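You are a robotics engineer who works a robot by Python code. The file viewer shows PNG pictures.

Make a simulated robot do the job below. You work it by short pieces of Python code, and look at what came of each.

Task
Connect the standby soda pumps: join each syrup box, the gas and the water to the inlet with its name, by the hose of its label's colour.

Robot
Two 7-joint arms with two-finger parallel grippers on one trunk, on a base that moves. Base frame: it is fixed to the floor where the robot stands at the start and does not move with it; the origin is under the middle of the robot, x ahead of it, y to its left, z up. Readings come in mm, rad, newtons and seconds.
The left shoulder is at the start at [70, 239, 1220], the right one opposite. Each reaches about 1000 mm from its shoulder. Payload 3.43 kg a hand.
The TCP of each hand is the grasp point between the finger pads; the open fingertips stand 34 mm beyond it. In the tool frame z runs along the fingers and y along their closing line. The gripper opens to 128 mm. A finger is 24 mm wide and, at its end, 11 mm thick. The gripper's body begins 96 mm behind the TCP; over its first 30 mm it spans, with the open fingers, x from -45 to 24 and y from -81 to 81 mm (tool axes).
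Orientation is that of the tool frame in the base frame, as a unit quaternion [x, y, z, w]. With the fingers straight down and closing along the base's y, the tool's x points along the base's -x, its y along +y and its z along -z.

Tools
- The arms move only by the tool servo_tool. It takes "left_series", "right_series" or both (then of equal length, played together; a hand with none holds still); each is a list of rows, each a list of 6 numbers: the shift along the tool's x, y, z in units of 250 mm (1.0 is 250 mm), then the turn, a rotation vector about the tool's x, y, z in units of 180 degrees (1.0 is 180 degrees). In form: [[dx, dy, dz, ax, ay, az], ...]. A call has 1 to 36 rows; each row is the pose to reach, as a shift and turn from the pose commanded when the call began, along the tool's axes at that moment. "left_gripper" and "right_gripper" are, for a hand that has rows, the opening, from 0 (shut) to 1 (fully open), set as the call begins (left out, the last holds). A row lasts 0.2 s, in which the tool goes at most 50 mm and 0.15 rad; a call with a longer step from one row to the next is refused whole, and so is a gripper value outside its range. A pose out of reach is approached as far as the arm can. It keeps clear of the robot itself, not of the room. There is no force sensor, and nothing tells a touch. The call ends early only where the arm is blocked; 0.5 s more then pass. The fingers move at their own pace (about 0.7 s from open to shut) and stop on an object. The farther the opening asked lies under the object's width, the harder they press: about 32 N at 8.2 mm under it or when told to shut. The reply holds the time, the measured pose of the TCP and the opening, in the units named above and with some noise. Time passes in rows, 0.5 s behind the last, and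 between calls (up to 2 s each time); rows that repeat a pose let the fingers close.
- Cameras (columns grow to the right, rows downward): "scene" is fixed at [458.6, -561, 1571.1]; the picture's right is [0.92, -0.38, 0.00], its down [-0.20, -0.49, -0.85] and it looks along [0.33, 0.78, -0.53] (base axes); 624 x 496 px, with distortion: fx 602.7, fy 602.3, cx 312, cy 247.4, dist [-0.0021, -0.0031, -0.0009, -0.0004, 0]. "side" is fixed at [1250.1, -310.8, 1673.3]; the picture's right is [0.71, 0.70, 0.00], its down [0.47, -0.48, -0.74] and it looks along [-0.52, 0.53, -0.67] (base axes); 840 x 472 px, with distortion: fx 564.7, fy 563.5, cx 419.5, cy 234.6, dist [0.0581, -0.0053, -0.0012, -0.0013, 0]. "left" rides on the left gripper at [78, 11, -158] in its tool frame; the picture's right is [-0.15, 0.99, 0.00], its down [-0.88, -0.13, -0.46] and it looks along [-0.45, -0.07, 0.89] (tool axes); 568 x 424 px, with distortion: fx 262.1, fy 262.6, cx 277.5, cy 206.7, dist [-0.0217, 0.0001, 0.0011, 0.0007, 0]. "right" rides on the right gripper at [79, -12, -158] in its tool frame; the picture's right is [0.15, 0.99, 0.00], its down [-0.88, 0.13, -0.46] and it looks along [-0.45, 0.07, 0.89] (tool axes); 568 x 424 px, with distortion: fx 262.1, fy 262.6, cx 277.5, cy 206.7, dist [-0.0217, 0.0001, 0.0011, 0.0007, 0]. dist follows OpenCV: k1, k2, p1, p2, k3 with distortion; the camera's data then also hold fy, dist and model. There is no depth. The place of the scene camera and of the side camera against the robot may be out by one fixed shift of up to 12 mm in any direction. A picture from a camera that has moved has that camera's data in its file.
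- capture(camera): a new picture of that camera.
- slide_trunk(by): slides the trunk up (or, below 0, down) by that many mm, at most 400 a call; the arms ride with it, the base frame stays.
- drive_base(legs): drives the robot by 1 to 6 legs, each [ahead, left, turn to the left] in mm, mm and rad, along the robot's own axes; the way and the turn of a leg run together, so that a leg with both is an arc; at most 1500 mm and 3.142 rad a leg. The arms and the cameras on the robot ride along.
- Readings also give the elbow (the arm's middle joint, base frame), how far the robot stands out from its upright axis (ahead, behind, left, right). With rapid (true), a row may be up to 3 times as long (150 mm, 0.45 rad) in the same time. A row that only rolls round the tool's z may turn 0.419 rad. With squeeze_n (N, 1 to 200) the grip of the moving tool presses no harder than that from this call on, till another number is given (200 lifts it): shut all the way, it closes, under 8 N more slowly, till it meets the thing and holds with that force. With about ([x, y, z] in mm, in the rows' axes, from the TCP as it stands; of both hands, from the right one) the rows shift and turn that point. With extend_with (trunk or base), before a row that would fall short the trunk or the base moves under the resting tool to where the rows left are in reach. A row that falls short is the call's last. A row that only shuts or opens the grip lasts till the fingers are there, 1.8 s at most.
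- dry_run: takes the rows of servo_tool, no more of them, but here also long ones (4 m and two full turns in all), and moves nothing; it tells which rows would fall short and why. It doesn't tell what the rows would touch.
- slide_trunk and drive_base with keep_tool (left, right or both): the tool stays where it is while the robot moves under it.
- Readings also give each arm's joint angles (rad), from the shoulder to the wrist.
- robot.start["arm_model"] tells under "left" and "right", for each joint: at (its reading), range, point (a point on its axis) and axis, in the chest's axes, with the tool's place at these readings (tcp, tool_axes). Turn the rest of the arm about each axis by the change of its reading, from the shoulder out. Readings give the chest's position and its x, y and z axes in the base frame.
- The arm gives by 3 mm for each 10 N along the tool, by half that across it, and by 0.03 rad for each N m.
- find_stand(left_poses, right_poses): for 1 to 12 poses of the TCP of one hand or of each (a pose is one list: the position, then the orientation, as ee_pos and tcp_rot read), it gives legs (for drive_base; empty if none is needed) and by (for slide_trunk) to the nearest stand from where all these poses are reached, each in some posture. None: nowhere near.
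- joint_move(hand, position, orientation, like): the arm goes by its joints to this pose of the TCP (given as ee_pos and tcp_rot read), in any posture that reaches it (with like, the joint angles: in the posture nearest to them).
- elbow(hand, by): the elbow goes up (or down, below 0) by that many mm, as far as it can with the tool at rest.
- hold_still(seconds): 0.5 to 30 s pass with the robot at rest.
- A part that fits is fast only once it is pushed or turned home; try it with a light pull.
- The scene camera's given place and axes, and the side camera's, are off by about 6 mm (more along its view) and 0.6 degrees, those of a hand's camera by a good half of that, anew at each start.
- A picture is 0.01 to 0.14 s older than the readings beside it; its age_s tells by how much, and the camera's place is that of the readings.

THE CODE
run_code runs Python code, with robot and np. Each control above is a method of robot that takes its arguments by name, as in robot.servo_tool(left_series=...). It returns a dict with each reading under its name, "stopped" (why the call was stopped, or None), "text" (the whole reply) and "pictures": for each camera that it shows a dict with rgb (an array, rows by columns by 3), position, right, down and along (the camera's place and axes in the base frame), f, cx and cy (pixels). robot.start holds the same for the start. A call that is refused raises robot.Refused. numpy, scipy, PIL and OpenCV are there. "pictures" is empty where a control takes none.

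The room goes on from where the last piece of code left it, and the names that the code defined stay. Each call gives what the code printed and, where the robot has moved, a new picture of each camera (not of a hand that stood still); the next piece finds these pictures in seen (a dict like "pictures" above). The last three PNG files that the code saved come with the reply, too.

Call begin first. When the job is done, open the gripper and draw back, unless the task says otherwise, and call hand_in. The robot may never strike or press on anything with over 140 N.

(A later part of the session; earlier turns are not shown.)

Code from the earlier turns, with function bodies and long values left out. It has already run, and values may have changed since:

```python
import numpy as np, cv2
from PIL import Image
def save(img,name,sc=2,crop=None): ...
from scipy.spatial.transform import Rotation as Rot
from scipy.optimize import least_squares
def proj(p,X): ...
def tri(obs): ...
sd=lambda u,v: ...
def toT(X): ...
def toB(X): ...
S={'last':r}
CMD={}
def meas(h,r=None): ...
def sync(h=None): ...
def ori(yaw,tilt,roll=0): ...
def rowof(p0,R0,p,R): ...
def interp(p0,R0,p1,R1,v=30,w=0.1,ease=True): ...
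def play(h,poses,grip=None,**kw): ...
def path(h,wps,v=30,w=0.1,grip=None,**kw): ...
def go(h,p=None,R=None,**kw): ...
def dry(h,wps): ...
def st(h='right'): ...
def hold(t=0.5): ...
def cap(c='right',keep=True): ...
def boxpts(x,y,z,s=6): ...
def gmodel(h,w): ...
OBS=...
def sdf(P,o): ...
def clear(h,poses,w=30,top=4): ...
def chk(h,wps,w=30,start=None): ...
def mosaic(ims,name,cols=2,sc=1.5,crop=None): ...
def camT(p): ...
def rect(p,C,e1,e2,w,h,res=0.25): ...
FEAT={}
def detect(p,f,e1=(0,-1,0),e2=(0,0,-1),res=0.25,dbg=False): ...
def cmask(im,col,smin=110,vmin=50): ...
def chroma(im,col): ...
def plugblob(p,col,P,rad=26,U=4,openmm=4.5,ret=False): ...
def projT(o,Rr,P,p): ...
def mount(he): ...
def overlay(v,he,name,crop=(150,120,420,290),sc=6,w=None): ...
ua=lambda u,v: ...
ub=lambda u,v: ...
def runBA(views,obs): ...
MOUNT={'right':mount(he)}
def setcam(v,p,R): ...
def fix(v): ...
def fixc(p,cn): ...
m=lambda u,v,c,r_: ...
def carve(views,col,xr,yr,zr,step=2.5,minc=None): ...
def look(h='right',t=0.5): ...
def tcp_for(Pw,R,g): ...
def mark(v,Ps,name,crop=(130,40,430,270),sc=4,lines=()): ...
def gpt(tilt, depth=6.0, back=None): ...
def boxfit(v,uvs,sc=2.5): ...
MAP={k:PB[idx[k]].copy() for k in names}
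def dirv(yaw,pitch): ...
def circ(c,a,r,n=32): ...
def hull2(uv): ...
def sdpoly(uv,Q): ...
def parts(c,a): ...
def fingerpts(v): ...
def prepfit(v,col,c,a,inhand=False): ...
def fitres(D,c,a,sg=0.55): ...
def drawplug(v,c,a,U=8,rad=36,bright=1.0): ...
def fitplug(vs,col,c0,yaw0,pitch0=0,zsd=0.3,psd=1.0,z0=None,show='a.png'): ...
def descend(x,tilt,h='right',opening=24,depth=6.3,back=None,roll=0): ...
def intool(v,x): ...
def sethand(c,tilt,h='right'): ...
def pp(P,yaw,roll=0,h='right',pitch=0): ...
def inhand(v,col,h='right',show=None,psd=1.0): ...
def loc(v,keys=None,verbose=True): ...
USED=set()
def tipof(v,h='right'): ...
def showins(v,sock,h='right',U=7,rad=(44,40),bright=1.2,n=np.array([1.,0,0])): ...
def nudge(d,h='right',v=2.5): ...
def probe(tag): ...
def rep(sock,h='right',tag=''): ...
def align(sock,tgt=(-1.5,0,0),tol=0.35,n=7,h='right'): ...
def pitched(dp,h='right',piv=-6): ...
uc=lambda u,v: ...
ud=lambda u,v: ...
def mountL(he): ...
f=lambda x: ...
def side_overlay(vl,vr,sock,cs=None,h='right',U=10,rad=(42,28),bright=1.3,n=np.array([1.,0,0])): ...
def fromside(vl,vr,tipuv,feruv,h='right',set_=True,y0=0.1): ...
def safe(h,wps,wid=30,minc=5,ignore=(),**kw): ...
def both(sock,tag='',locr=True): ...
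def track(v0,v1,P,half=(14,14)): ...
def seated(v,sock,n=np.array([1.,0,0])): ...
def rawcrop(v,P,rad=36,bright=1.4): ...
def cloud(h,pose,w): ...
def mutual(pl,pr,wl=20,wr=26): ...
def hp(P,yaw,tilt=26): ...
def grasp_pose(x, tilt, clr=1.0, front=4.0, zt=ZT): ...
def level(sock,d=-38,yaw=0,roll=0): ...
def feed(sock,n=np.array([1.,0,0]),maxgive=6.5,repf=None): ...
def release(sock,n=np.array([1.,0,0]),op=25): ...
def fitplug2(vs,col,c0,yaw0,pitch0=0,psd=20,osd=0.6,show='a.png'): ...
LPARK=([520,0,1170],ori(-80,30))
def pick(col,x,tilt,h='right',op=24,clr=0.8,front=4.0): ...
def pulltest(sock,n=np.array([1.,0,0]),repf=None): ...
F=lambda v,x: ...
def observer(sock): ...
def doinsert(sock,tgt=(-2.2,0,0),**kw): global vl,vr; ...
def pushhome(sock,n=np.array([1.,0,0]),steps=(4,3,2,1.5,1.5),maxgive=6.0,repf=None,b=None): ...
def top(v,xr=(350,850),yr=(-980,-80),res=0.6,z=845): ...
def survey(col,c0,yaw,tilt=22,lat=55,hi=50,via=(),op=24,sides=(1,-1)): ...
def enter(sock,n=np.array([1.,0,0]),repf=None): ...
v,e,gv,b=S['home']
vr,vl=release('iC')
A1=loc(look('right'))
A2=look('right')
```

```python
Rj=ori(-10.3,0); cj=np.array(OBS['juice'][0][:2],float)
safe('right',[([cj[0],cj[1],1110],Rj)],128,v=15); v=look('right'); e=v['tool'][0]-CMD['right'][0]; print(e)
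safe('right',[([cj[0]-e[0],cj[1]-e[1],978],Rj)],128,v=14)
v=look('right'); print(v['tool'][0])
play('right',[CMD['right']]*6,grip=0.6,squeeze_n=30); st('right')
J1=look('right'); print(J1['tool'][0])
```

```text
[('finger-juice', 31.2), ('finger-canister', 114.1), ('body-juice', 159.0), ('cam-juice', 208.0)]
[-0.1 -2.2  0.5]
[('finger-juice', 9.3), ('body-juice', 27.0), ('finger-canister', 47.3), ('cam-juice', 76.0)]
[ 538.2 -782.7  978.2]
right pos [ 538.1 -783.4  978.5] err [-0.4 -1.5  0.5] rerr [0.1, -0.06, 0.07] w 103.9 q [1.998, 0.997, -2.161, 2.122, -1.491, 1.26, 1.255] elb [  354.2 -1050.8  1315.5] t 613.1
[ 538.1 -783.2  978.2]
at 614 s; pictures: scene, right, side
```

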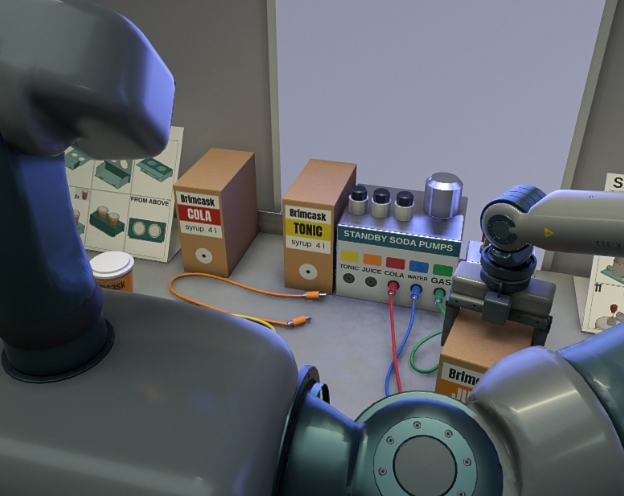

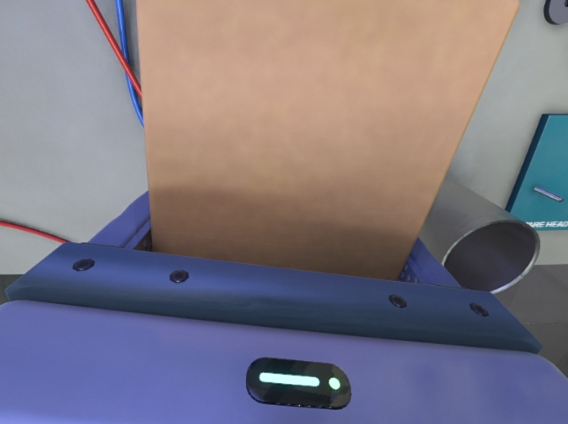

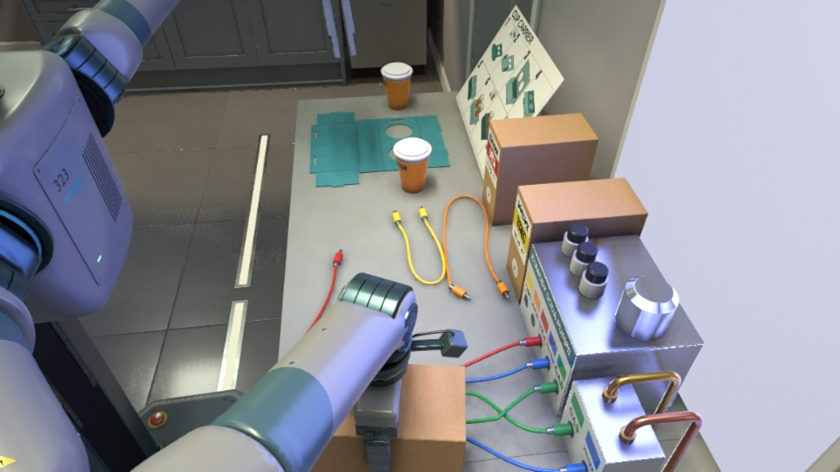

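```python
dj=np.array([72.,12,0]); uj=dj/np.linalg.norm(dj)
nudge(uj*44,v=4); v=look('right'); print(v['tool'][0]-J1['tool'][0], v['tool'][0]-CMD['right'][0]); st('right')
sd=fixc(cap('side'),'side'); save(sd['rgb'],'a.png',3.5,(400,300,680,472))
```

```text
[41.5  5.4 -1.3] [-2.3 -3.  -1.1]
right pos [ 580.5 -776.4  977.7] err [-1.4 -1.7 -0.3] rerr [-0.12, -0.2, 0.44] w 103.9 q [1.957, 0.927, -2.131, 1.988, -1.461, 1.255, 1.182] elb [  378.6 -1031.2  1313.8] t 617.7
at 618 s; pictures: scene, right, side, a.png
```

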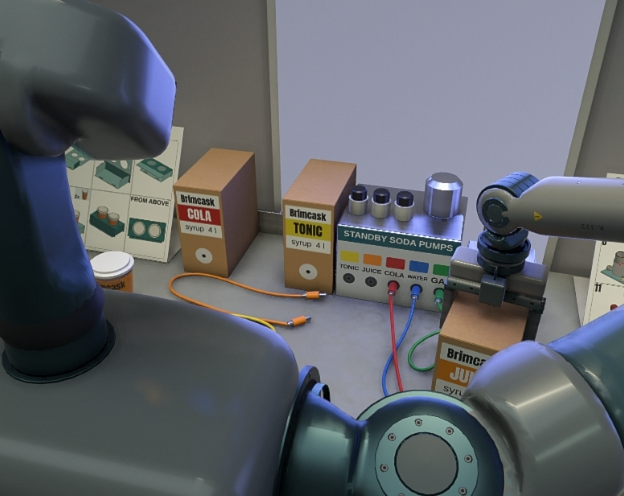

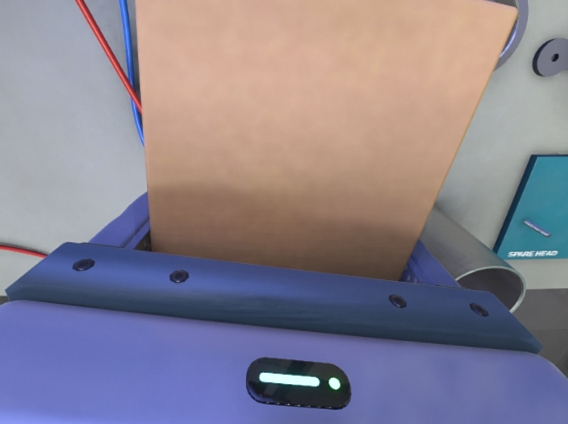

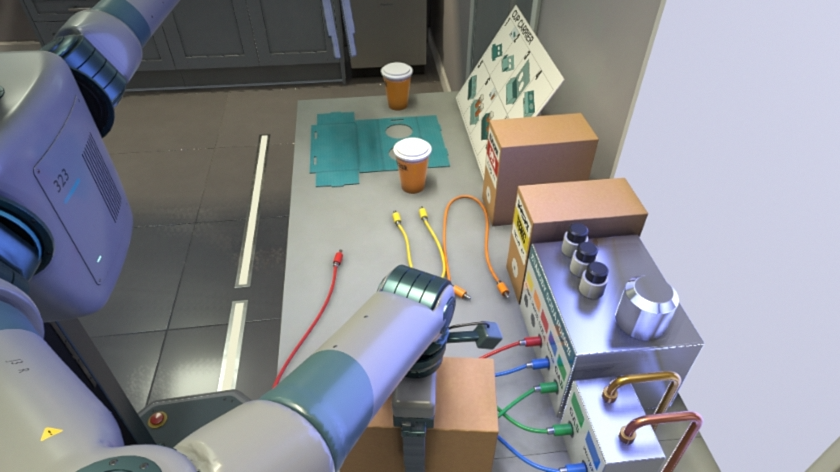

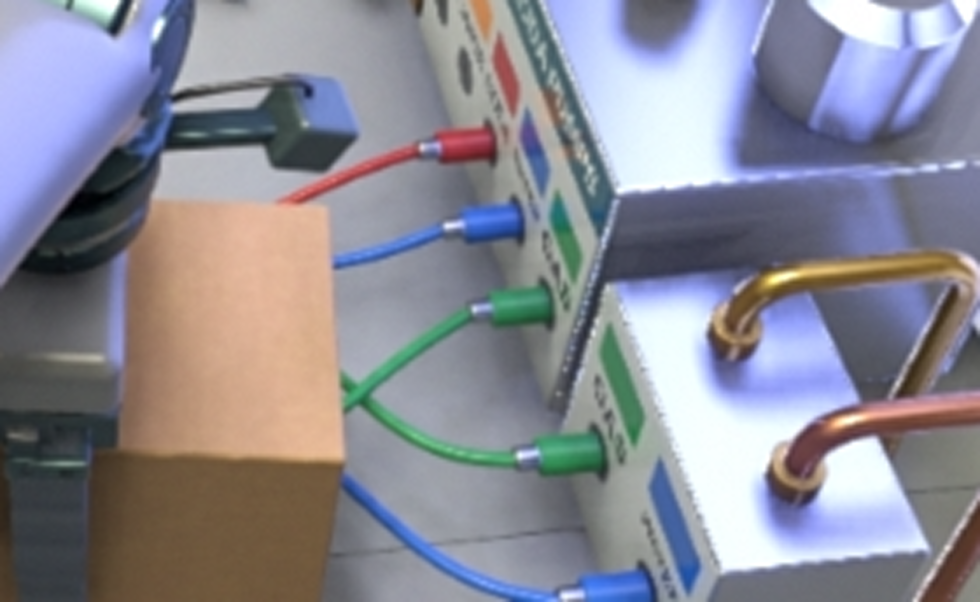

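```python
nudge(uj*34,v=4); v=look('right'); print(v['tool'][0]-J1['tool'][0], v['tool'][0]-CMD['right'][0]); st('right')
nudge(-uj*2.5,v=2); v=look('right'); print(v['tool'][0]-J1['tool'][0], v['tool'][0]-CMD['right'][0]); J2=v
play('right',[CMD['right']]*5,grip=1.0,squeeze_n=200); hold()
c=J2['tool'][0]; OBS['juice']=([c[0],c[1],944.5],[100,52.5,102.5],-10.3)
nudge([0,0,130],v=14)
safe('right',[([640,-760,1190],Rj)],128,v=18); B1=look('right')
save(B1['rgb'],'a.png',2.5)
sd=fixc(cap('side'),'side'); save(sd['rgb'],'b.png',3.5,(400,300,680,472))
```

```text
[76.5 11.5 -1.2] [-0.8 -2.6 -1. ]
right pos [ 614.7 -770.9  977.1] err [-0.8 -1.8 -0.9] rerr [0.06, 0.1, 0.44] w 103.6 q [1.929, 0.867, -2.121, 1.873, -1.426, 1.246, 1.121] elb [  397.3 -1017.2  1315.9] t 621.2
[76.3 11.4 -1.7] [ 1.5 -2.3 -1.6]
[('finger-juice', 41.3), ('finger-canister', 158.7), ('body-juice', 170.7), ('finger-pump', 188.0)]
at 631 s; pictures: scene, right, side, a.png, b.png
```

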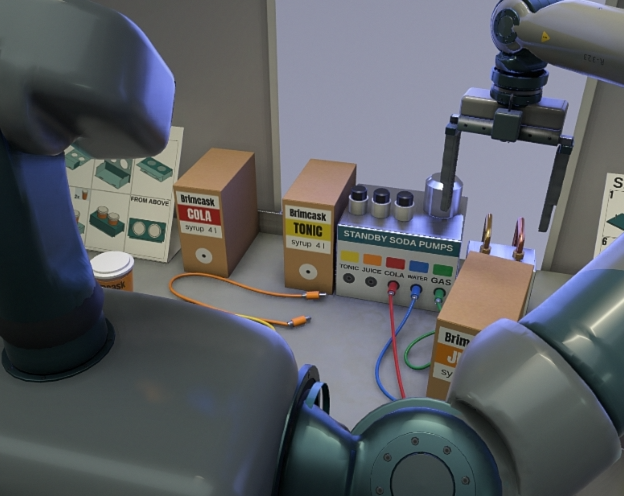

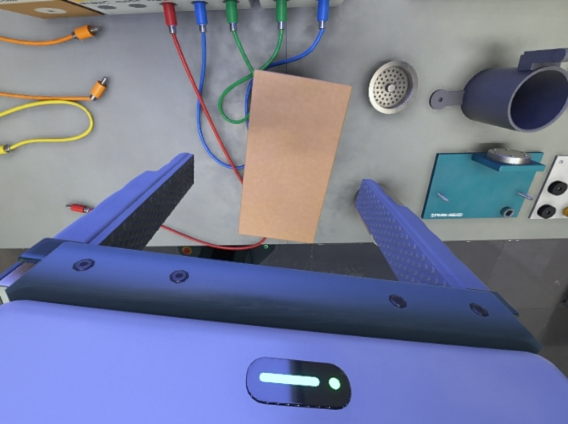

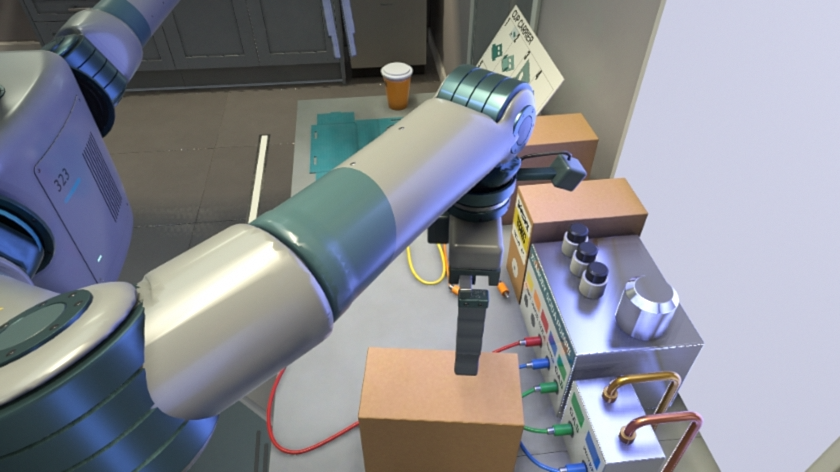

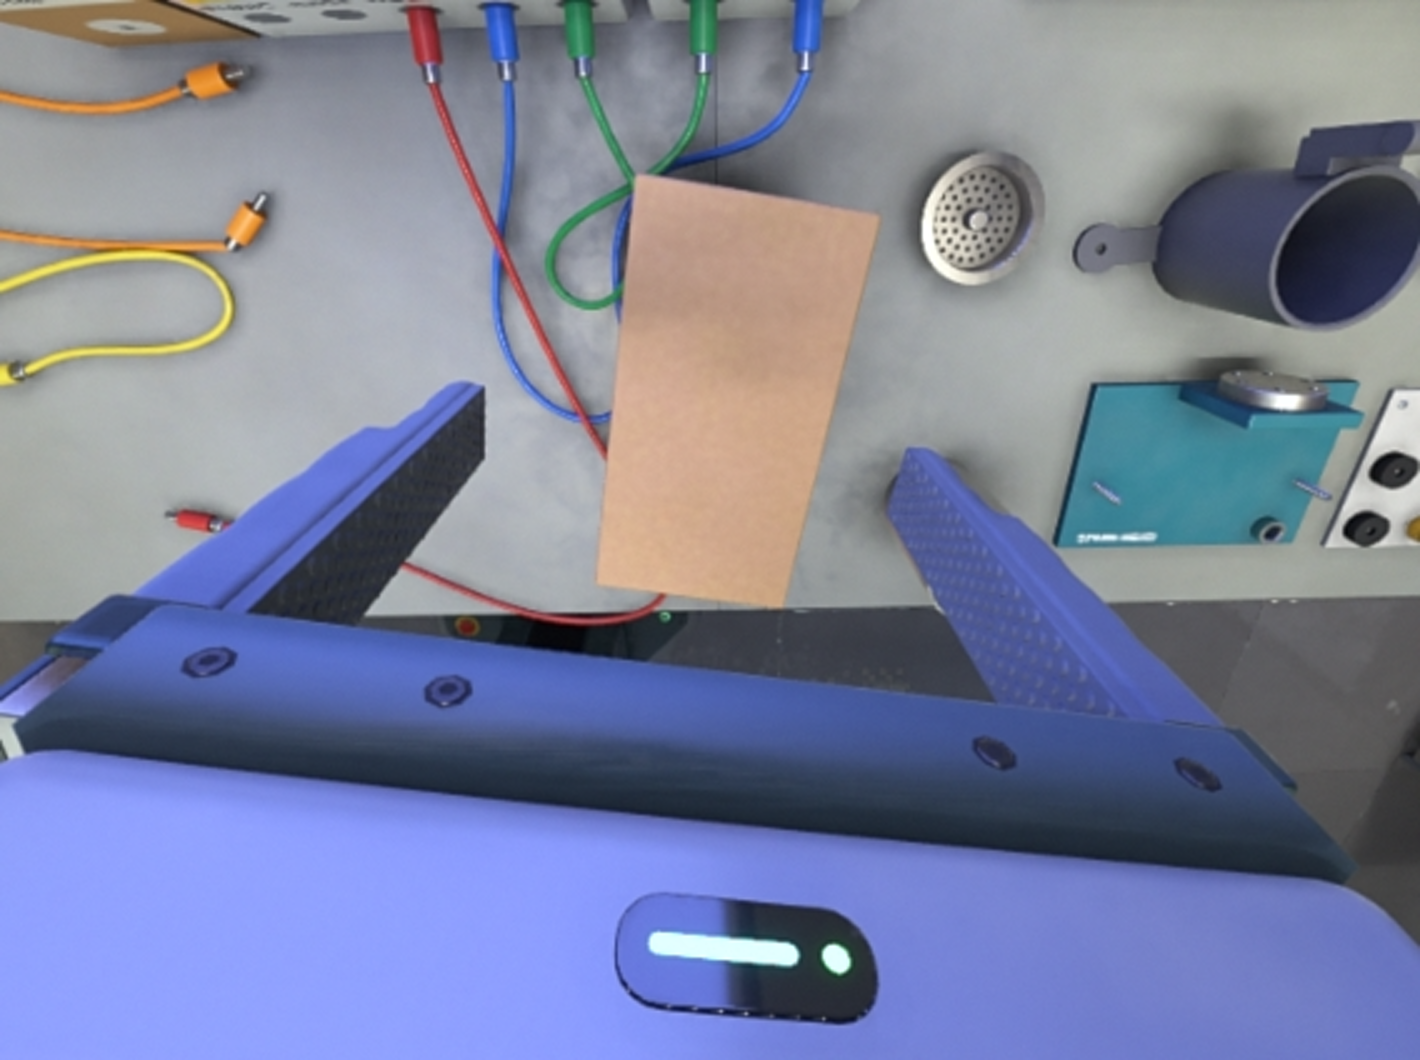

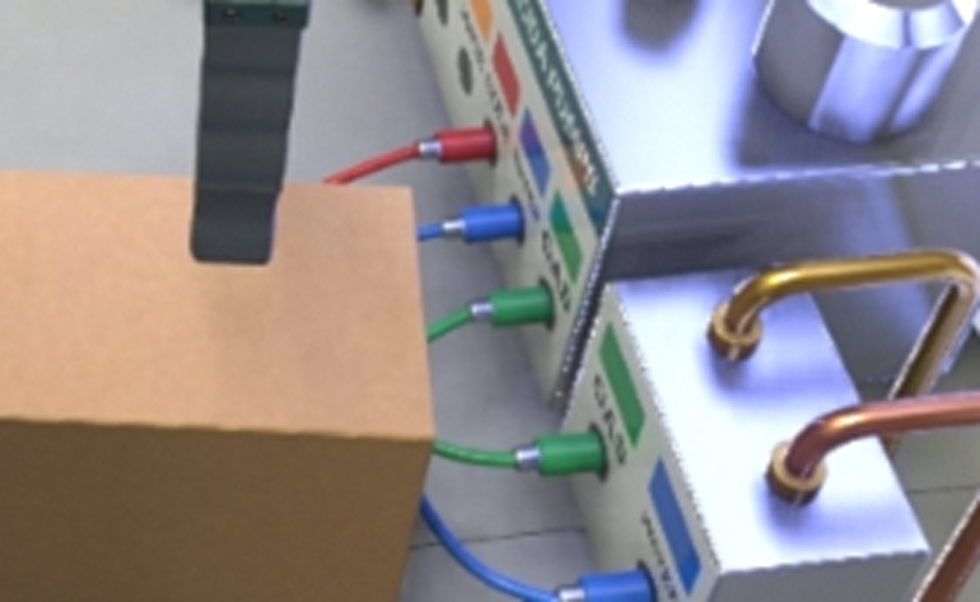

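```python
c,yw,L_,W_=boxfit(B1,[(637,173),(880,215),(782,608),(596,582)]); print(c,yw,L_,W_, 'off',np.hypot(c[0]-624.5,c[1]+764.7))
OBS['juice']=([c[0],c[1],944.5],[100,52.5,102.5],yw); YJ=yw; NJ=dirv(YJ,0); LJ=np.cross([0,0,1.],NJ)
SJ=np.r_[c[:2],887.5]-NJ*99.5; print(SJ)
sethand([2.3,0.1,34],22)
w1=([420,-720,1150],ori(YJ,15)); w2=pp(SJ-NJ*60+[0,0,40],YJ); w3=pp(SJ-NJ*13,YJ)
print(dry('right',[([520,-740,1190],ori(YJ,5)),w1,w2,w3]))
pl=(SJ-NJ*122+LJ*215+[0,0,77],ori(-72+YJ,52))
print(pl[0], dry('left',[([450,-300,1100],ori(-80,38)),pl]))
print(mutual(pl,w3,22,15))
r=S['last']; print({k:r[k] for k in r if k not in('text','pictures')})
```

```text
[ 612.7 -772.2 1047. ] -10.242909564154871 198.07993761134097 101.99104706766937 off 13.930054454211668
[ 514.8 -754.5  887.5]
right hand would fall short: row 2, 3, 4 (row 2: joint 4 at its end (1 is at the shoulder); short by 10.0 mm and 0.017 rad; the last pose is in reach with the trunk moved by 50.0 mm; with extend_with the robot looks for a place from which the rows are in reach)
[ 433.  -521.2  964.5] every row is in reach
105.2
{'stopped': None, 'time': 630.9, 'left_ee_pos': [324.4, 406.5, 1171.8], 'left_tcp_rot': [0.936, -0.235, 0.253, 0.062], 'left_gripper_width': 21.9, 'left_joint angles': [2.028, 1.377, -1.7, 1.71, -0.981, 1.599, -1.0], 'left_elbow': [-28.3, 254.3, 1274.9], 'right_ee_pos': [993.2, 30.5, 1190.2], 'right_tcp_rot': [0.935, 0.354, 0.0, -0.001], 'right_gripper_width': 128.2, 'right_joint angles': [2.197, 0.78, -1.979, 1.648, -1.138, 1.592, 0.99], 'right_elbow': [1011.1, -310.3, 1407.0], 'trunk travel left (down, up)': [-706.0, 234.0], 'robot x, y, heading': [388.6, -272.2, 0.932], 'stands out': [705.0, 299.0, 722.0, 603.0], 'chest position': [390.8, -271.0, 1225.4], 'chest axes': [[0.596, 0.803, -0.0034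], [-0.803, 0.596, -0.0008], [0.0014, 0.0032, 1.0]]}
at 631 s; pictures: scene, side
```

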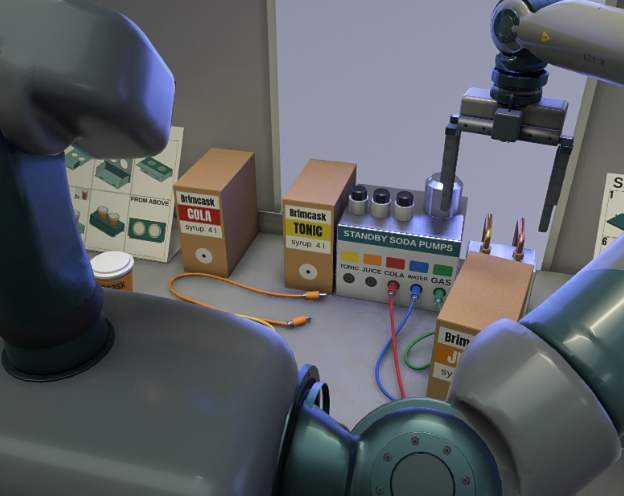

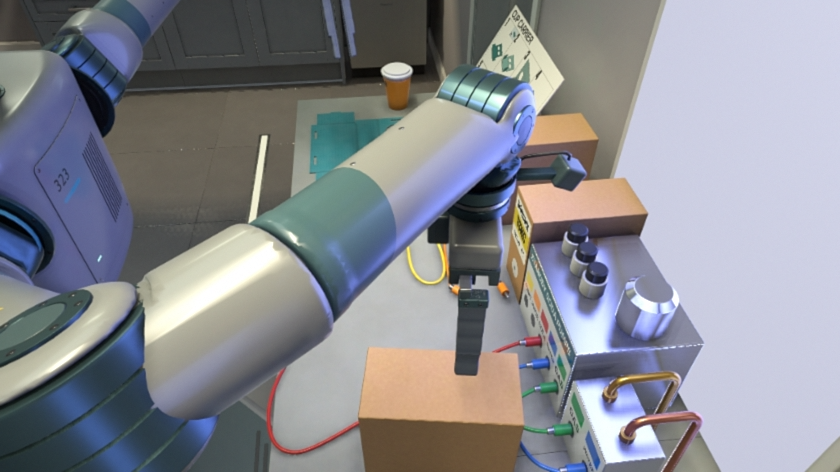

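```python
print([j['range'] for j in robot.start['arm_model']['right']['joints']] if 'joints' in robot.start['arm_model']['right'] else robot.start['arm_model']['right'])
play('right',[CMD['right']]*3,grip=24/128)
r=robot.slide_trunk(by=110); S['last']=r; hold(); sync(); st('right'); st('left')
xo=np.array([705,-443,849.5,-42,0.]); pg,R,g,dep=grasp_pose(xo,22,0,4)
print(dry('right',[([600,-620,1150],ori(YJ,10)),([450,-680,1000],ori(YJ,22)),w2,w3]))
print(dry('right',[([640,-550,1100],ori(-20,15)),(pg+[0,0,50],R),(pg,R),pp([650,-500,930],-40),pp([520,-600,930],-25),pp([430,-700,920],-15),w2,w3]))
print(dry('left',[([450,-300,1100],ori(-80,38)),pl]))
```

```text
{'at': [2.20418, 0.42621, -1.31231, 2.04605, -0.81315, 1.71863, -1.38405], 'range': [[-1.15192, 2.96706], [-0.40143, 2.56563], [-2.56563, 2.56563], [0.03491, 2.51327], [-2.86234, 2.86234], [-2.00713, 2.00713], [-3.00197, 3.00197]], 'point': [[65.7, -164.6, 0.4], [65.7, -240.8, 0.3], [159.7, -294.0, 69.9], [384.8, -389.4, 246.6], [388.7, -283.6, 284.8], [346.5, -61.2, 318.5], [346.8, -61.1, 263.5]], 'axis': [[0.0, -1.0, -0.0011], [0.5947, 0.0009, -0.804], [0.732, -0.414, 0.541], [-0.6599, -0.2335, 0.7142], [-0.1844, 0.9718, 0.1474], [-0.9826, -0.1855, -0.0063], [0.0062, 0.0012, -1.0]], 'slides': [False, False, False, False, False, False, False], 'tcp': [348.0, -60.9, 82.6], 'tool_axes': [[-1.0, 0.0002, -0.0062], [0.0001, 1.0, 0.0012], [0.0062, 0.0012, -1.0]]}
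right pos [ 640.5 -760.3 1300.4] err [0. 0. 0.] rerr [0.0, 0.0, 0.0] w 24.0 q [2.21, 0.775, -1.998, 1.646, -1.129, 1.585, 0.984] elb [ 380.4 -984.  1518.6] t 634.8
left pos [ 519.7   -1.2 1281. ] err [0. 0. 0.] rerr [0.0, 0.0, 0.0] w 21.9 q [2.019, 1.379, -1.686, 1.712, -0.983, 1.602, -0.998] elb [ 181.7  181.9 1382.7] t 634.8
right hand would fall short: row 2, 3 (row 2: joint 4 at its end (1 is at the shoulder); short by 39.0 mm and 0.035 rad; another posture of the arm reaches the last pose; with extend_with the robot looks for a place from which the rows are in reach)
right hand would fall short: row 6, 7 (row 6: joint 4 at its end (1 is at the shoulder); short by 43.0 mm and 0.052 rad; another posture of the arm reaches the last pose; with extend_with the robot looks for a place from which the rows are in reach)
every row is in reach
at 635 s; pictures: scene, right, left, side
```

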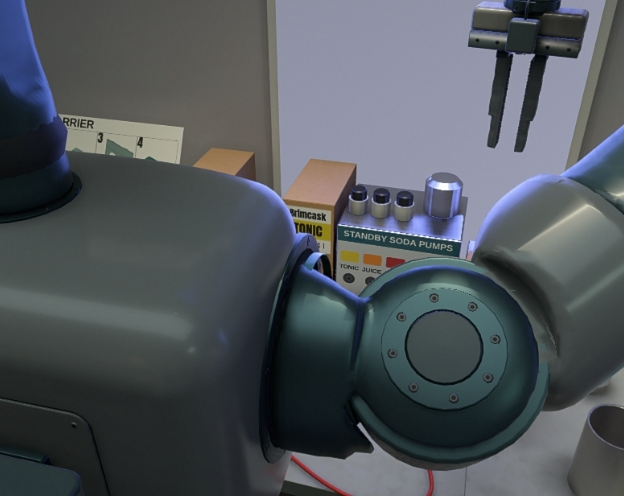

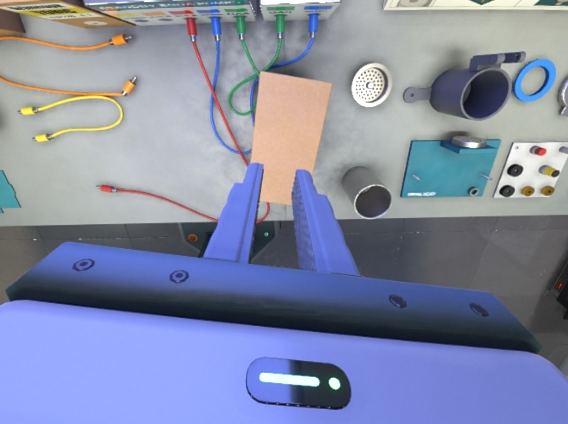

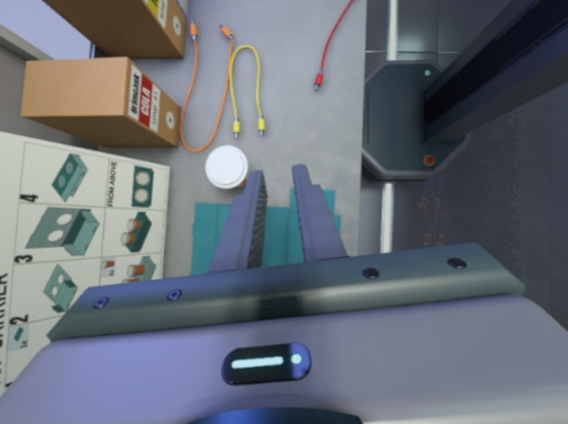

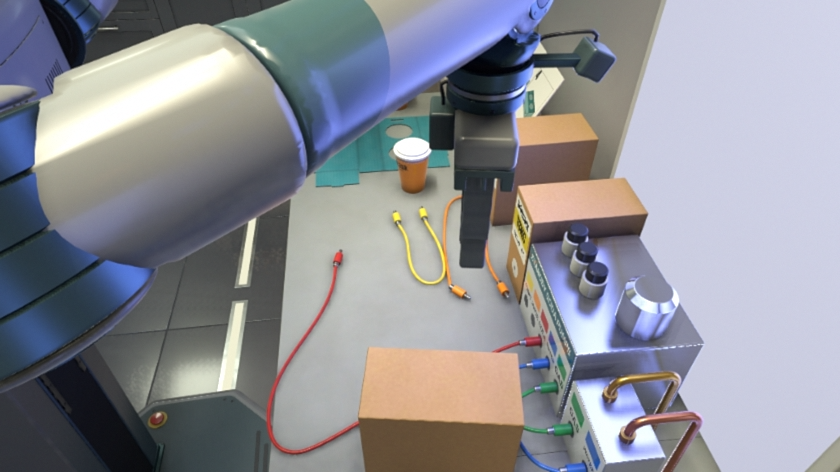

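```python
hd=S['last']['robot x, y, heading'][2]; th=hd-np.radians(51.7); print(np.degrees(th))
r=robot.drive_base(legs=[[200*np.sin(th),200*np.cos(th),0]]); S['last']=r; print(r['stopped']); hold(); sync(); st('right'); st('left')
b=S['last']['robot x, y, heading']; print(toT([b[0],b[1],0]),np.degrees(b[2])-51.7)
print(dry('right',[([600,-600,1150],ori(YJ,10)),([450,-680,1000],ori(YJ,22)),w2,w3]))
print(dry('right',[([640,-550,1100],ori(-20,15)),(pg+[0,0,50],R),(pg,R),pp([650,-500,930],-40),pp([520,-600,930],-25),pp([430,-700,920],-15),w2,w3]))
print(dry('left',[([480,0,1200],ori(-80,32)),([450,-300,1100],ori(-80,38)),pl]))
```

```text
1.699666506192725
None
right pos [ 640.4 -560.8 1300.9] err [0. 0. 0.] rerr [0.0, 0.0, 0.0] w 24.0 q [2.21, 0.777, -1.998, 1.646, -1.127, 1.585, 0.984] elb [ 380.9 -785.5 1520.4] t 637.7
left pos [ 521.1  195.3 1280.7] err [0. 0. 0.] rerr [0.0, 0.0, 0.0] w 21.9 q [2.019, 1.379, -1.686, 1.71, -0.983, 1.602, -0.998] elb [ 182.9  380.3 1382.5] t 637.7
[  21.8 -276.7    0. ] 1.4704833881403943
every row is in reach
every row is in reach
every row is in reach
at 638 s; pictures: scene, right, left, side
```

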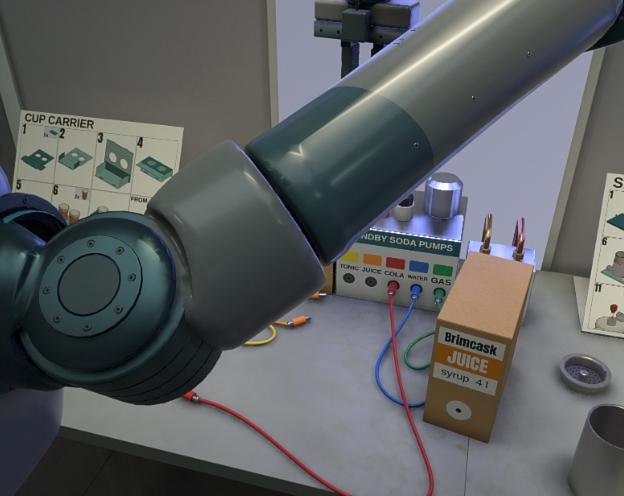

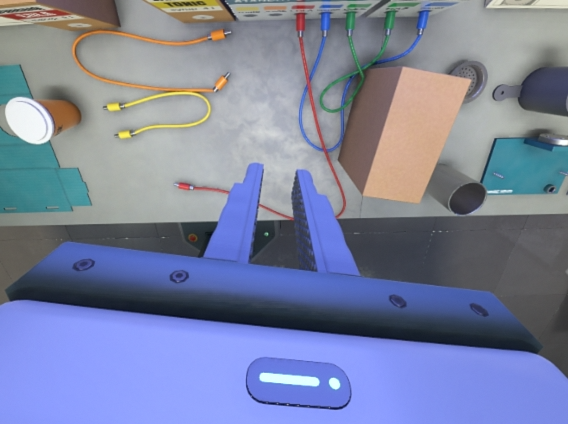

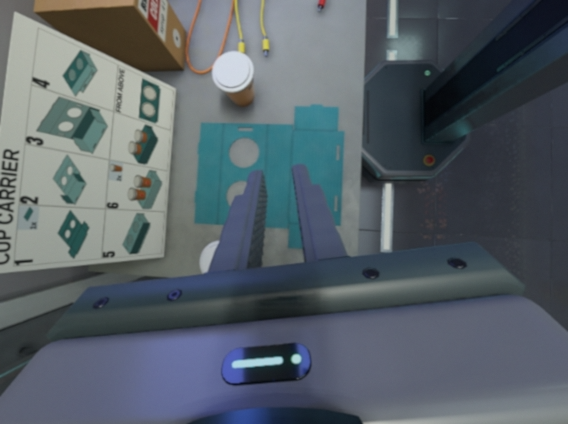

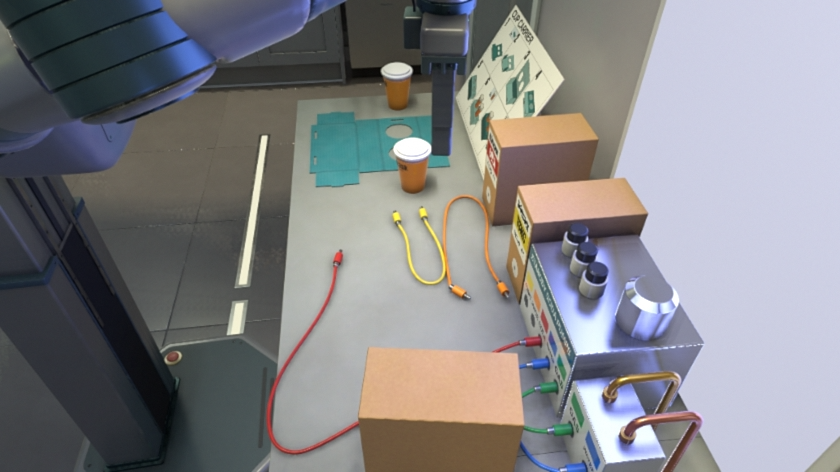

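```python
JV=[]
wps=[([560,-560,1150],ori(YJ,10)),([450,-600,1030],ori(YJ,22))]
for d_,l_,z_,t_ in((75,110,65,28),(62,0,50,26),(70,-60,60,28)):
    safe('right',wps+[(SJ-NJ*d_+LJ*l_+[0,0,z_],ori(YJ,t_))],24,v=22); wps=[]; JV.append(look('right')); st('right')
mosaic([v['rgb'] for v in JV],'a.png',3,1.0)
mosaic([rect(v,SJ+[0,0,45],-LJ,(0,0,-1),130,190,0.25) for v in JV],'b.png',3,1.0)
```

```text
[('finger-juice', 59.1), ('finger-table', 74.6), ('body-juice', 98.4), ('cam-juice', 105.9)]
NOT MOVED [] right hand would fall short: row 2, 3 (row 2: joint 4 at its end (1 is at the shoulder); short by 42.0 mm and 0.052 rad; another posture of the arm reaches the last pose; with extend_with the robot looks for a place from which the rows are in reach)
Traceback (most recent call last):
  File "code114", line 5, in <module>
    safe('right',wps+[(SJ-NJ*d_+LJ*l_+[0,0,z_],ori(YJ,t_))],24,v=22); wps=[]; JV.append(look('right')); st('right')
    ~~~~^^^^^^^^^^^^^^^^^^^^^^^^^^^^^^^^^^^^^^^^^^^^^^^^^^^^^^^^^^^^
  File "code48", line 7, in safe
    print('NOT MOVED',bad,d); raise RuntimeError('unsafe')
                              ^^^^^^^^^^^^^^^^^^^^^^^^^^^^
RuntimeError: unsafe
at 638 s; pictures: scene, side
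```

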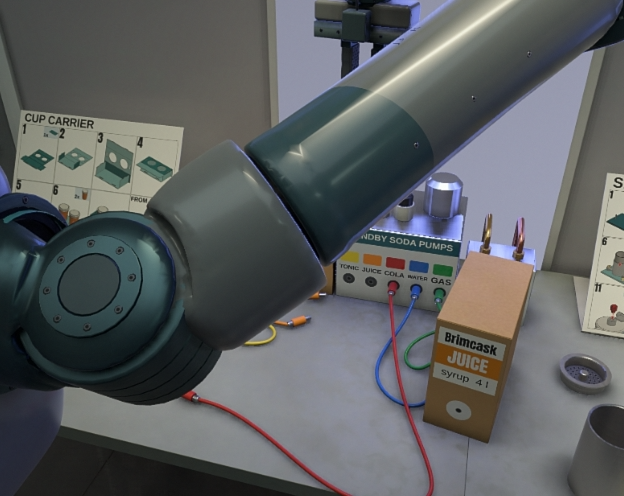

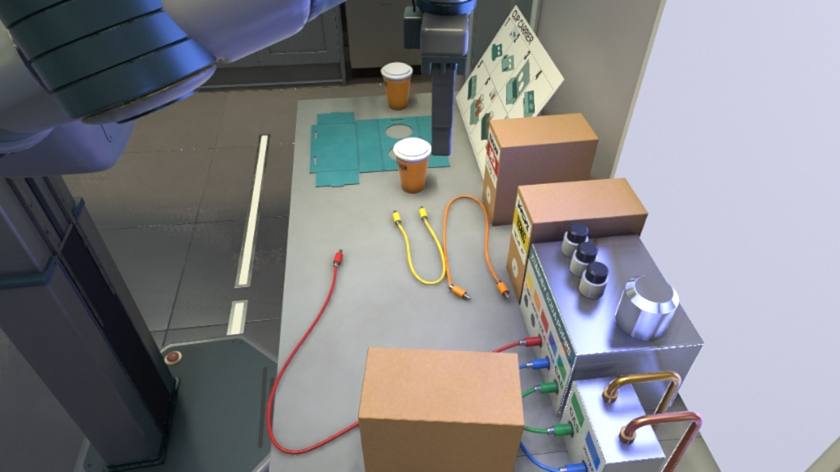

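```python
def drive(dx,dy):
    hd=S['last']['robot x, y, heading'][2]; th=hd-np.radians(51.7)
    r=robot.drive_base(legs=[[dx*np.cos(th)+dy*np.sin(th),-dx*np.sin(th)+dy*np.cos(th),0]]); S['last']=r; print(r['stopped']); hold(); sync()
    b=S['last']['robot x, y, heading']; print('base',toT([b[0],b[1],0]),np.degrees(b[2])-51.7)
drive(-80,0)
JV=[]
wps=[([520,-570,1150],ori(YJ,10)),([460,-620,1020],ori(YJ,22))]
for d_,l_,z_,t_ in((75,100,65,28),(62,0,50,26),(70,-60,60,28)):
    safe('right',wps+[(SJ-NJ*d_+LJ*l_+[0,0,z_],ori(YJ,t_))],24,v=22); wps=[]; JV.append(look('right')); st('right')
mosaic([v['rgb'] for v in JV],'a.png',3,1.0)
mosaic([rect(v,SJ+[0,0,45],-LJ,(0,0,-1),130,190,0.25) for v in JV],'b.png',3,1.0)
```

```text
None
base [ -50.8 -276.3    0. ] 1.6996665061927274
[('finger-juice', 53.8), ('finger-table', 74.6), ('body-juice', 98.2), ('cam-juice', 102.2)]
right pos [ 458.3 -643.1  954.2] err [-0.5 -0.3  1.7] rerr [-0.31, -0.02, -0.25] w 24.0 q [1.555, 1.201, -2.135, 2.307, -2.529, 1.134, 1.632] elb [ 212.1 -899.1 1309.4] t 646.9
[('finger-juice', 35.8), ('finger-table', 59.5), ('cam-juice', 73.7), ('body-juice', 82.0)]
right pos [ 451.5 -742.9  936.8] err [-2.3  0.6 -0.7] rerr [0.03, -0.24, 0.04] w 24.0 q [1.555, 1.41, -2.126, 2.159, -2.417, 0.922, 1.309] elb [ 129.  -929.4 1310.8] t 650.1
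[('finger-juice', 37.2), ('finger-table', 61.5), ('finger-canister', 74.5), ('cam-juice', 76.9)]
right pos [ 434.2 -801.3  949.8] err [-1.1 -0.2  2.3] rerr [-0.31, 0.24, -0.16] w 24.0 q [1.56, 1.56, -2.094, 2.128, -2.365, 0.848, 1.122] elb [  66.8 -940.  1312.9] t 652.3
at 652 s; pictures: scene, right, left, side, a.png, b.png
```

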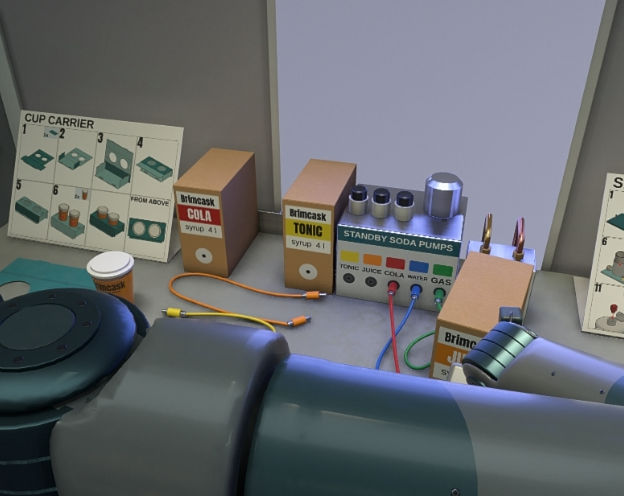

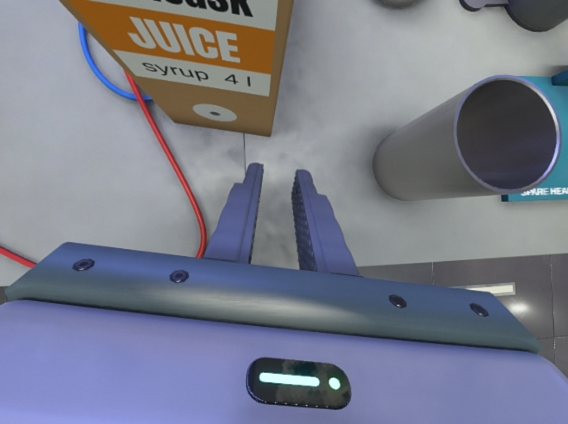

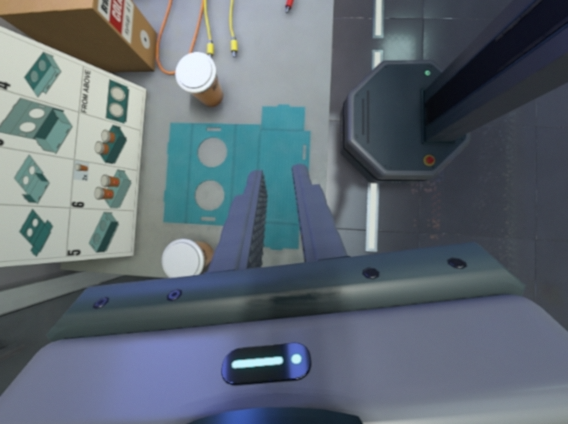

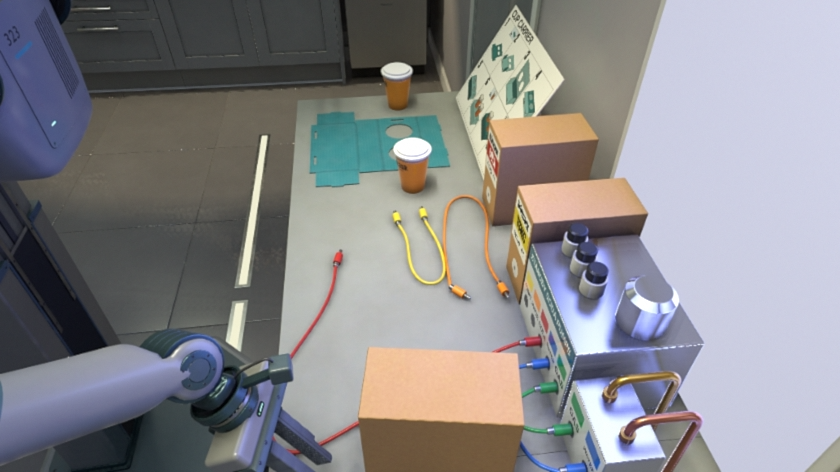

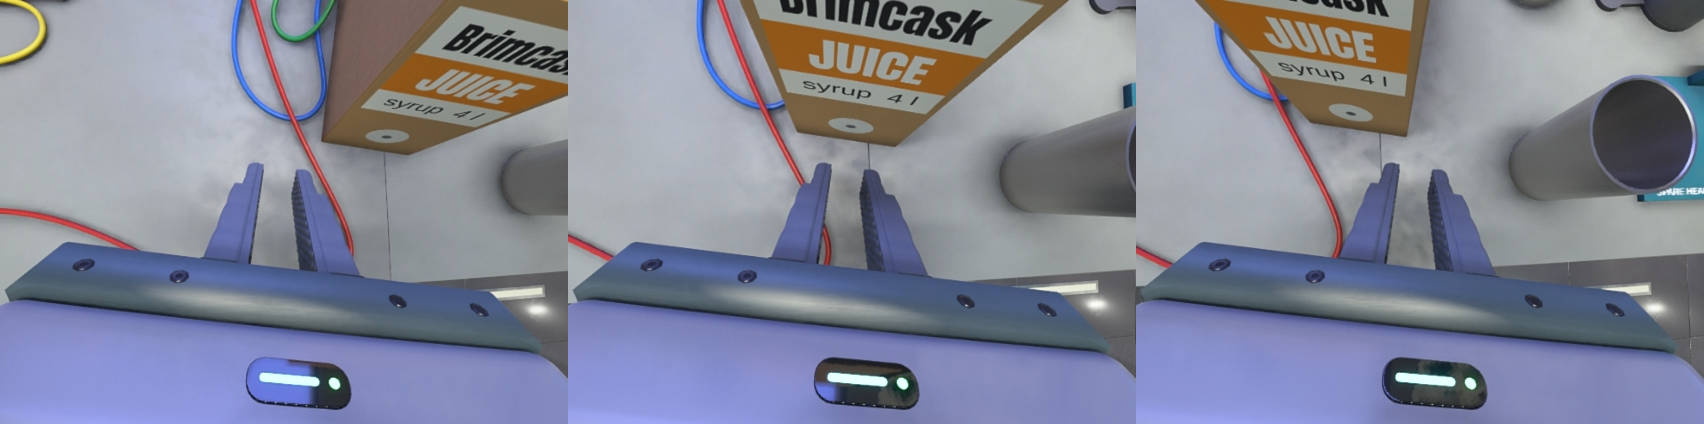

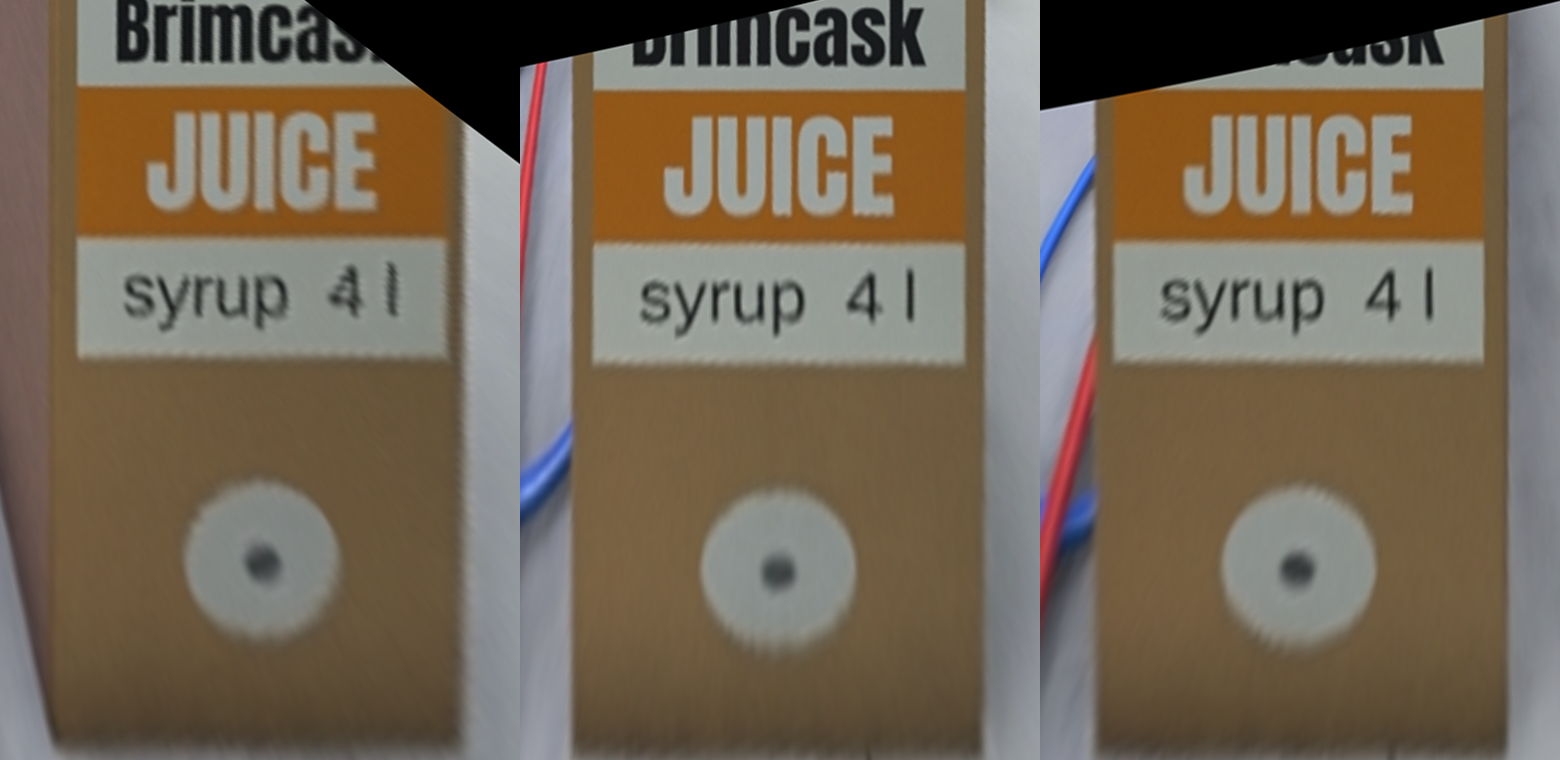

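```python
FEAT['juice']=dict(P=SJ+[0,0,-1.2],kind='white',sz=(60,60),e1=tuple(-LJ),n=NJ)
FEAT['Ljuice']=dict(P=SJ+[0,0,99],kind='color',sz=(110,60),e1=tuple(-LJ),n=NJ)
for k in('juice','Ljuice'):
    ds=[detect(v,FEAT[k],e1=FEAT[k]['e1']) for v in JV]; print(k,[None if d is None else (d[1].round(1).tolist(),round(d[2])) for d in ds])
    ob=[(v,d[0]) for v,d in zip(JV,ds) if d is not None]
    if len(ob)>1:
        X,res=tri(ob); print('  tri',toT(X),res)
# corners of the white strip give the face direction
cs=[[(78,357),(447,357),(78,238)],[(593-520,364),(966-520,363),(593-520,242)],[(1114-1040,361),(1484-1040,361),(1114-1040,241)]]
for j in range(3):
    ob=[(v,proj(v,toB(SJ+[0,0,45]+(-LJ)*((c_[j][0])*0.25-65)+np.array([0,0,-1.])*((c_[j][1])*0.25-95)))) for v,c_ in zip(JV,cs)]
    X,res=tri(ob); print(toT(X),res,(toT(X)-SJ)@NJ,(toT(X)-SJ)@LJ)
```

```text
juice [([514.8, -754.9, 887.6], 1159), ([514.9, -754.1, 885.3], 1185), ([514.9, -754.2, 886.1], 1171)]
  tri [ 514.2 -754.2  888.3] [0.4 0.5 0.3]
Ljuice [([514.8, -754.7, 986.9], 3386), ([514.9, -754.2, 985.9], 3446), ([514.9, -754.1, 986.2], 3430)]
  tri [ 514.3 -754.2  987.2] [0.3 0.3 0.2]
[ 522.3 -709.2  939. ] [0.3 0.4 0.3] -0.6940167368969751 45.90336714979259
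[ 506.  -799.5  939. ] [0.3 0.2 0.1] -0.6848097015328645 -45.93218120279724
[ 522.4 -709.1  968.7] [0.3 0.4 0.3] -0.6466334549609607 45.95660680645856
at 652 s; pictures: none, as the robot has not moved
```

```python
MAP['juice']=np.array([514.2,-754.2,888.2]); MAP['Ljuice']=np.array([514.3,-754.2,987.2])
for k in('juice','Ljuice'): FEAT[k]['P']=MAP[k].copy()
XH=np.array([1.,0,0]); SN={'juice':NJ}; ACT={'keys':None}
def nof(sock): return SN.get(sock,XH)
def frm(sock): n=nof(sock); return np.array([n,np.cross([0,0,1.],n),[0,0,1.]])
def loc(v,keys=None,verbose=True):
    p0,R0=v['tool']; t,Rm=MOUNT[v['cam']]; ob=[]; keys=keys or ACT['keys']
    for k,f in FEAT.items():
        if keys and k not in keys: continue
        if not keys and 'juice' in k: continue
        if k in USED: continue
        o,C=camT(v); n=f.get('n',XH); l=np.cross([0,0,1.],n)
        if abs((f['P']-o)@l)>(330 if not keys else 450) or (f['P']-o)@n<12: continue
        try: d=detect(v,f,e1=tuple(-l))
        except Exception: d=None
        if d is not None and abs((d[1]-f['P'])@l)<3.5 and np.linalg.norm(d[0]-proj(v,toB(f['P'])))<3.5: ob.append((k,d[0]))
    v=dict(v); v['nloc']=len(ob)
    if not ob: 
        if verbose: print(' loc: none')
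        return v
    P=np.array([MAP[k] for k,_ in ob]); U=np.array([u for _,u in ob]); sg=np.array([0.4 if k[0]=='L' else 0.25 for k,_ in ob])[:,None]
    sp=0.5 if len(ob)>2 else 0.9
    def f(x):
        R=Rot.from_rotvec(np.radians(x[3:])).as_matrix()@R0; p=p0+x[:3]
        return np.r_[((projT(p+R@t,R@Rm,P,v)-U)/sg).ravel(),x[:3]/sp,x[3:]/0.06]
    s_=least_squares(f,np.zeros(6),loss='soft_l1'); x=s_.x
    if verbose: print(' loc',[k for k,_ in ob],x[:3].round(2).tolist(),x[3:].round(2).tolist(),'rms',(s_.fun[:-6]*np.repeat(sg,2)).std().round(2))
    return setcam(v,p0+x[:3],Rot.from_rotvec(np.radians(x[3:])).as_matrix()@R0)
def rep(sock,h='right',tag=''):
    v=loc(look(h),verbose=False); e=tipof(v,h)-MAP[sock]; F=frm(sock)
    print(tag,'tip-sock',(F@e).round(2).tolist(),'give',(F@(v['tool'][0]-CMD[h][0])).round(1).tolist(),'rot',np.degrees(Rot.from_matrix(v['tool'][1]@CMD[h][1].T).as_rotvec()).round(2).tolist(),'w',v['w'],'nloc',v['nloc']); return v,e
def both(sock,tag=''):
    vr,e=rep(sock,tag=tag); vl=loc(fix(cap('left')),verbose=False); print('   left nloc',vl['nloc']); return vr,vl,e
def align(sock,tgt=(-2.2,0,0.8),tol=0.4,n=6,h='right'):
    tgt=np.array(tgt,float); F=frm(sock)
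    for i in range(n):
        v,e=rep(sock,h,'  al'); d=tgt-F@e
        if abs(d[1])<tol and abs(d[2])<tol and abs(d[0])<1.2: return v,e
        nudge(F.T@(d*[0.9,0.75,0.75]),h,v=4)
    return rep(sock,h,'  al')
safe('right',[([460,-620,1020],ori(YJ,22)),([600,-500,1000],ori(-30,22))],24,v=25)
xo1=survey('orange',(705,-443),-42,lat=45); st('right')
```

```text
[('finger-juice', 43.7), ('finger-table', 74.8), ('finger-canister', 87.5), ('body-canister', 87.9)]
[('finger-table', 50.8), ('finger-tonic', 56.3), ('cam-tonic', 64.3), ('body-tonic', 68.7)]
[('finger-table', 50.8), ('finger-tonic', 66.3), ('body-tonic', 69.0), ('cam-tonic', 69.6)]
[('finger-table', 35.8), ('cam-tonic', 73.2), ('body-tonic', 77.8), ('finger-tonic', 86.4)]
plug [ 703.2 -444.4  849.   -47.6   -1.3] sd [0.4 0.4 0.9 0.5 2.5] rms 0.098
right pos [ 693.7 -434.2  913.9] err [-0.2 -1.1 -0.1] rerr [-0.17, -0.13, -0.0] w 24.0 q [1.422, 0.363, -1.869, 1.325, -2.028, 1.292, 1.887] elb [ 432.3 -623.9 1259.3] t 666.2
at 666 s; pictures: scene, right, side, a.png
```

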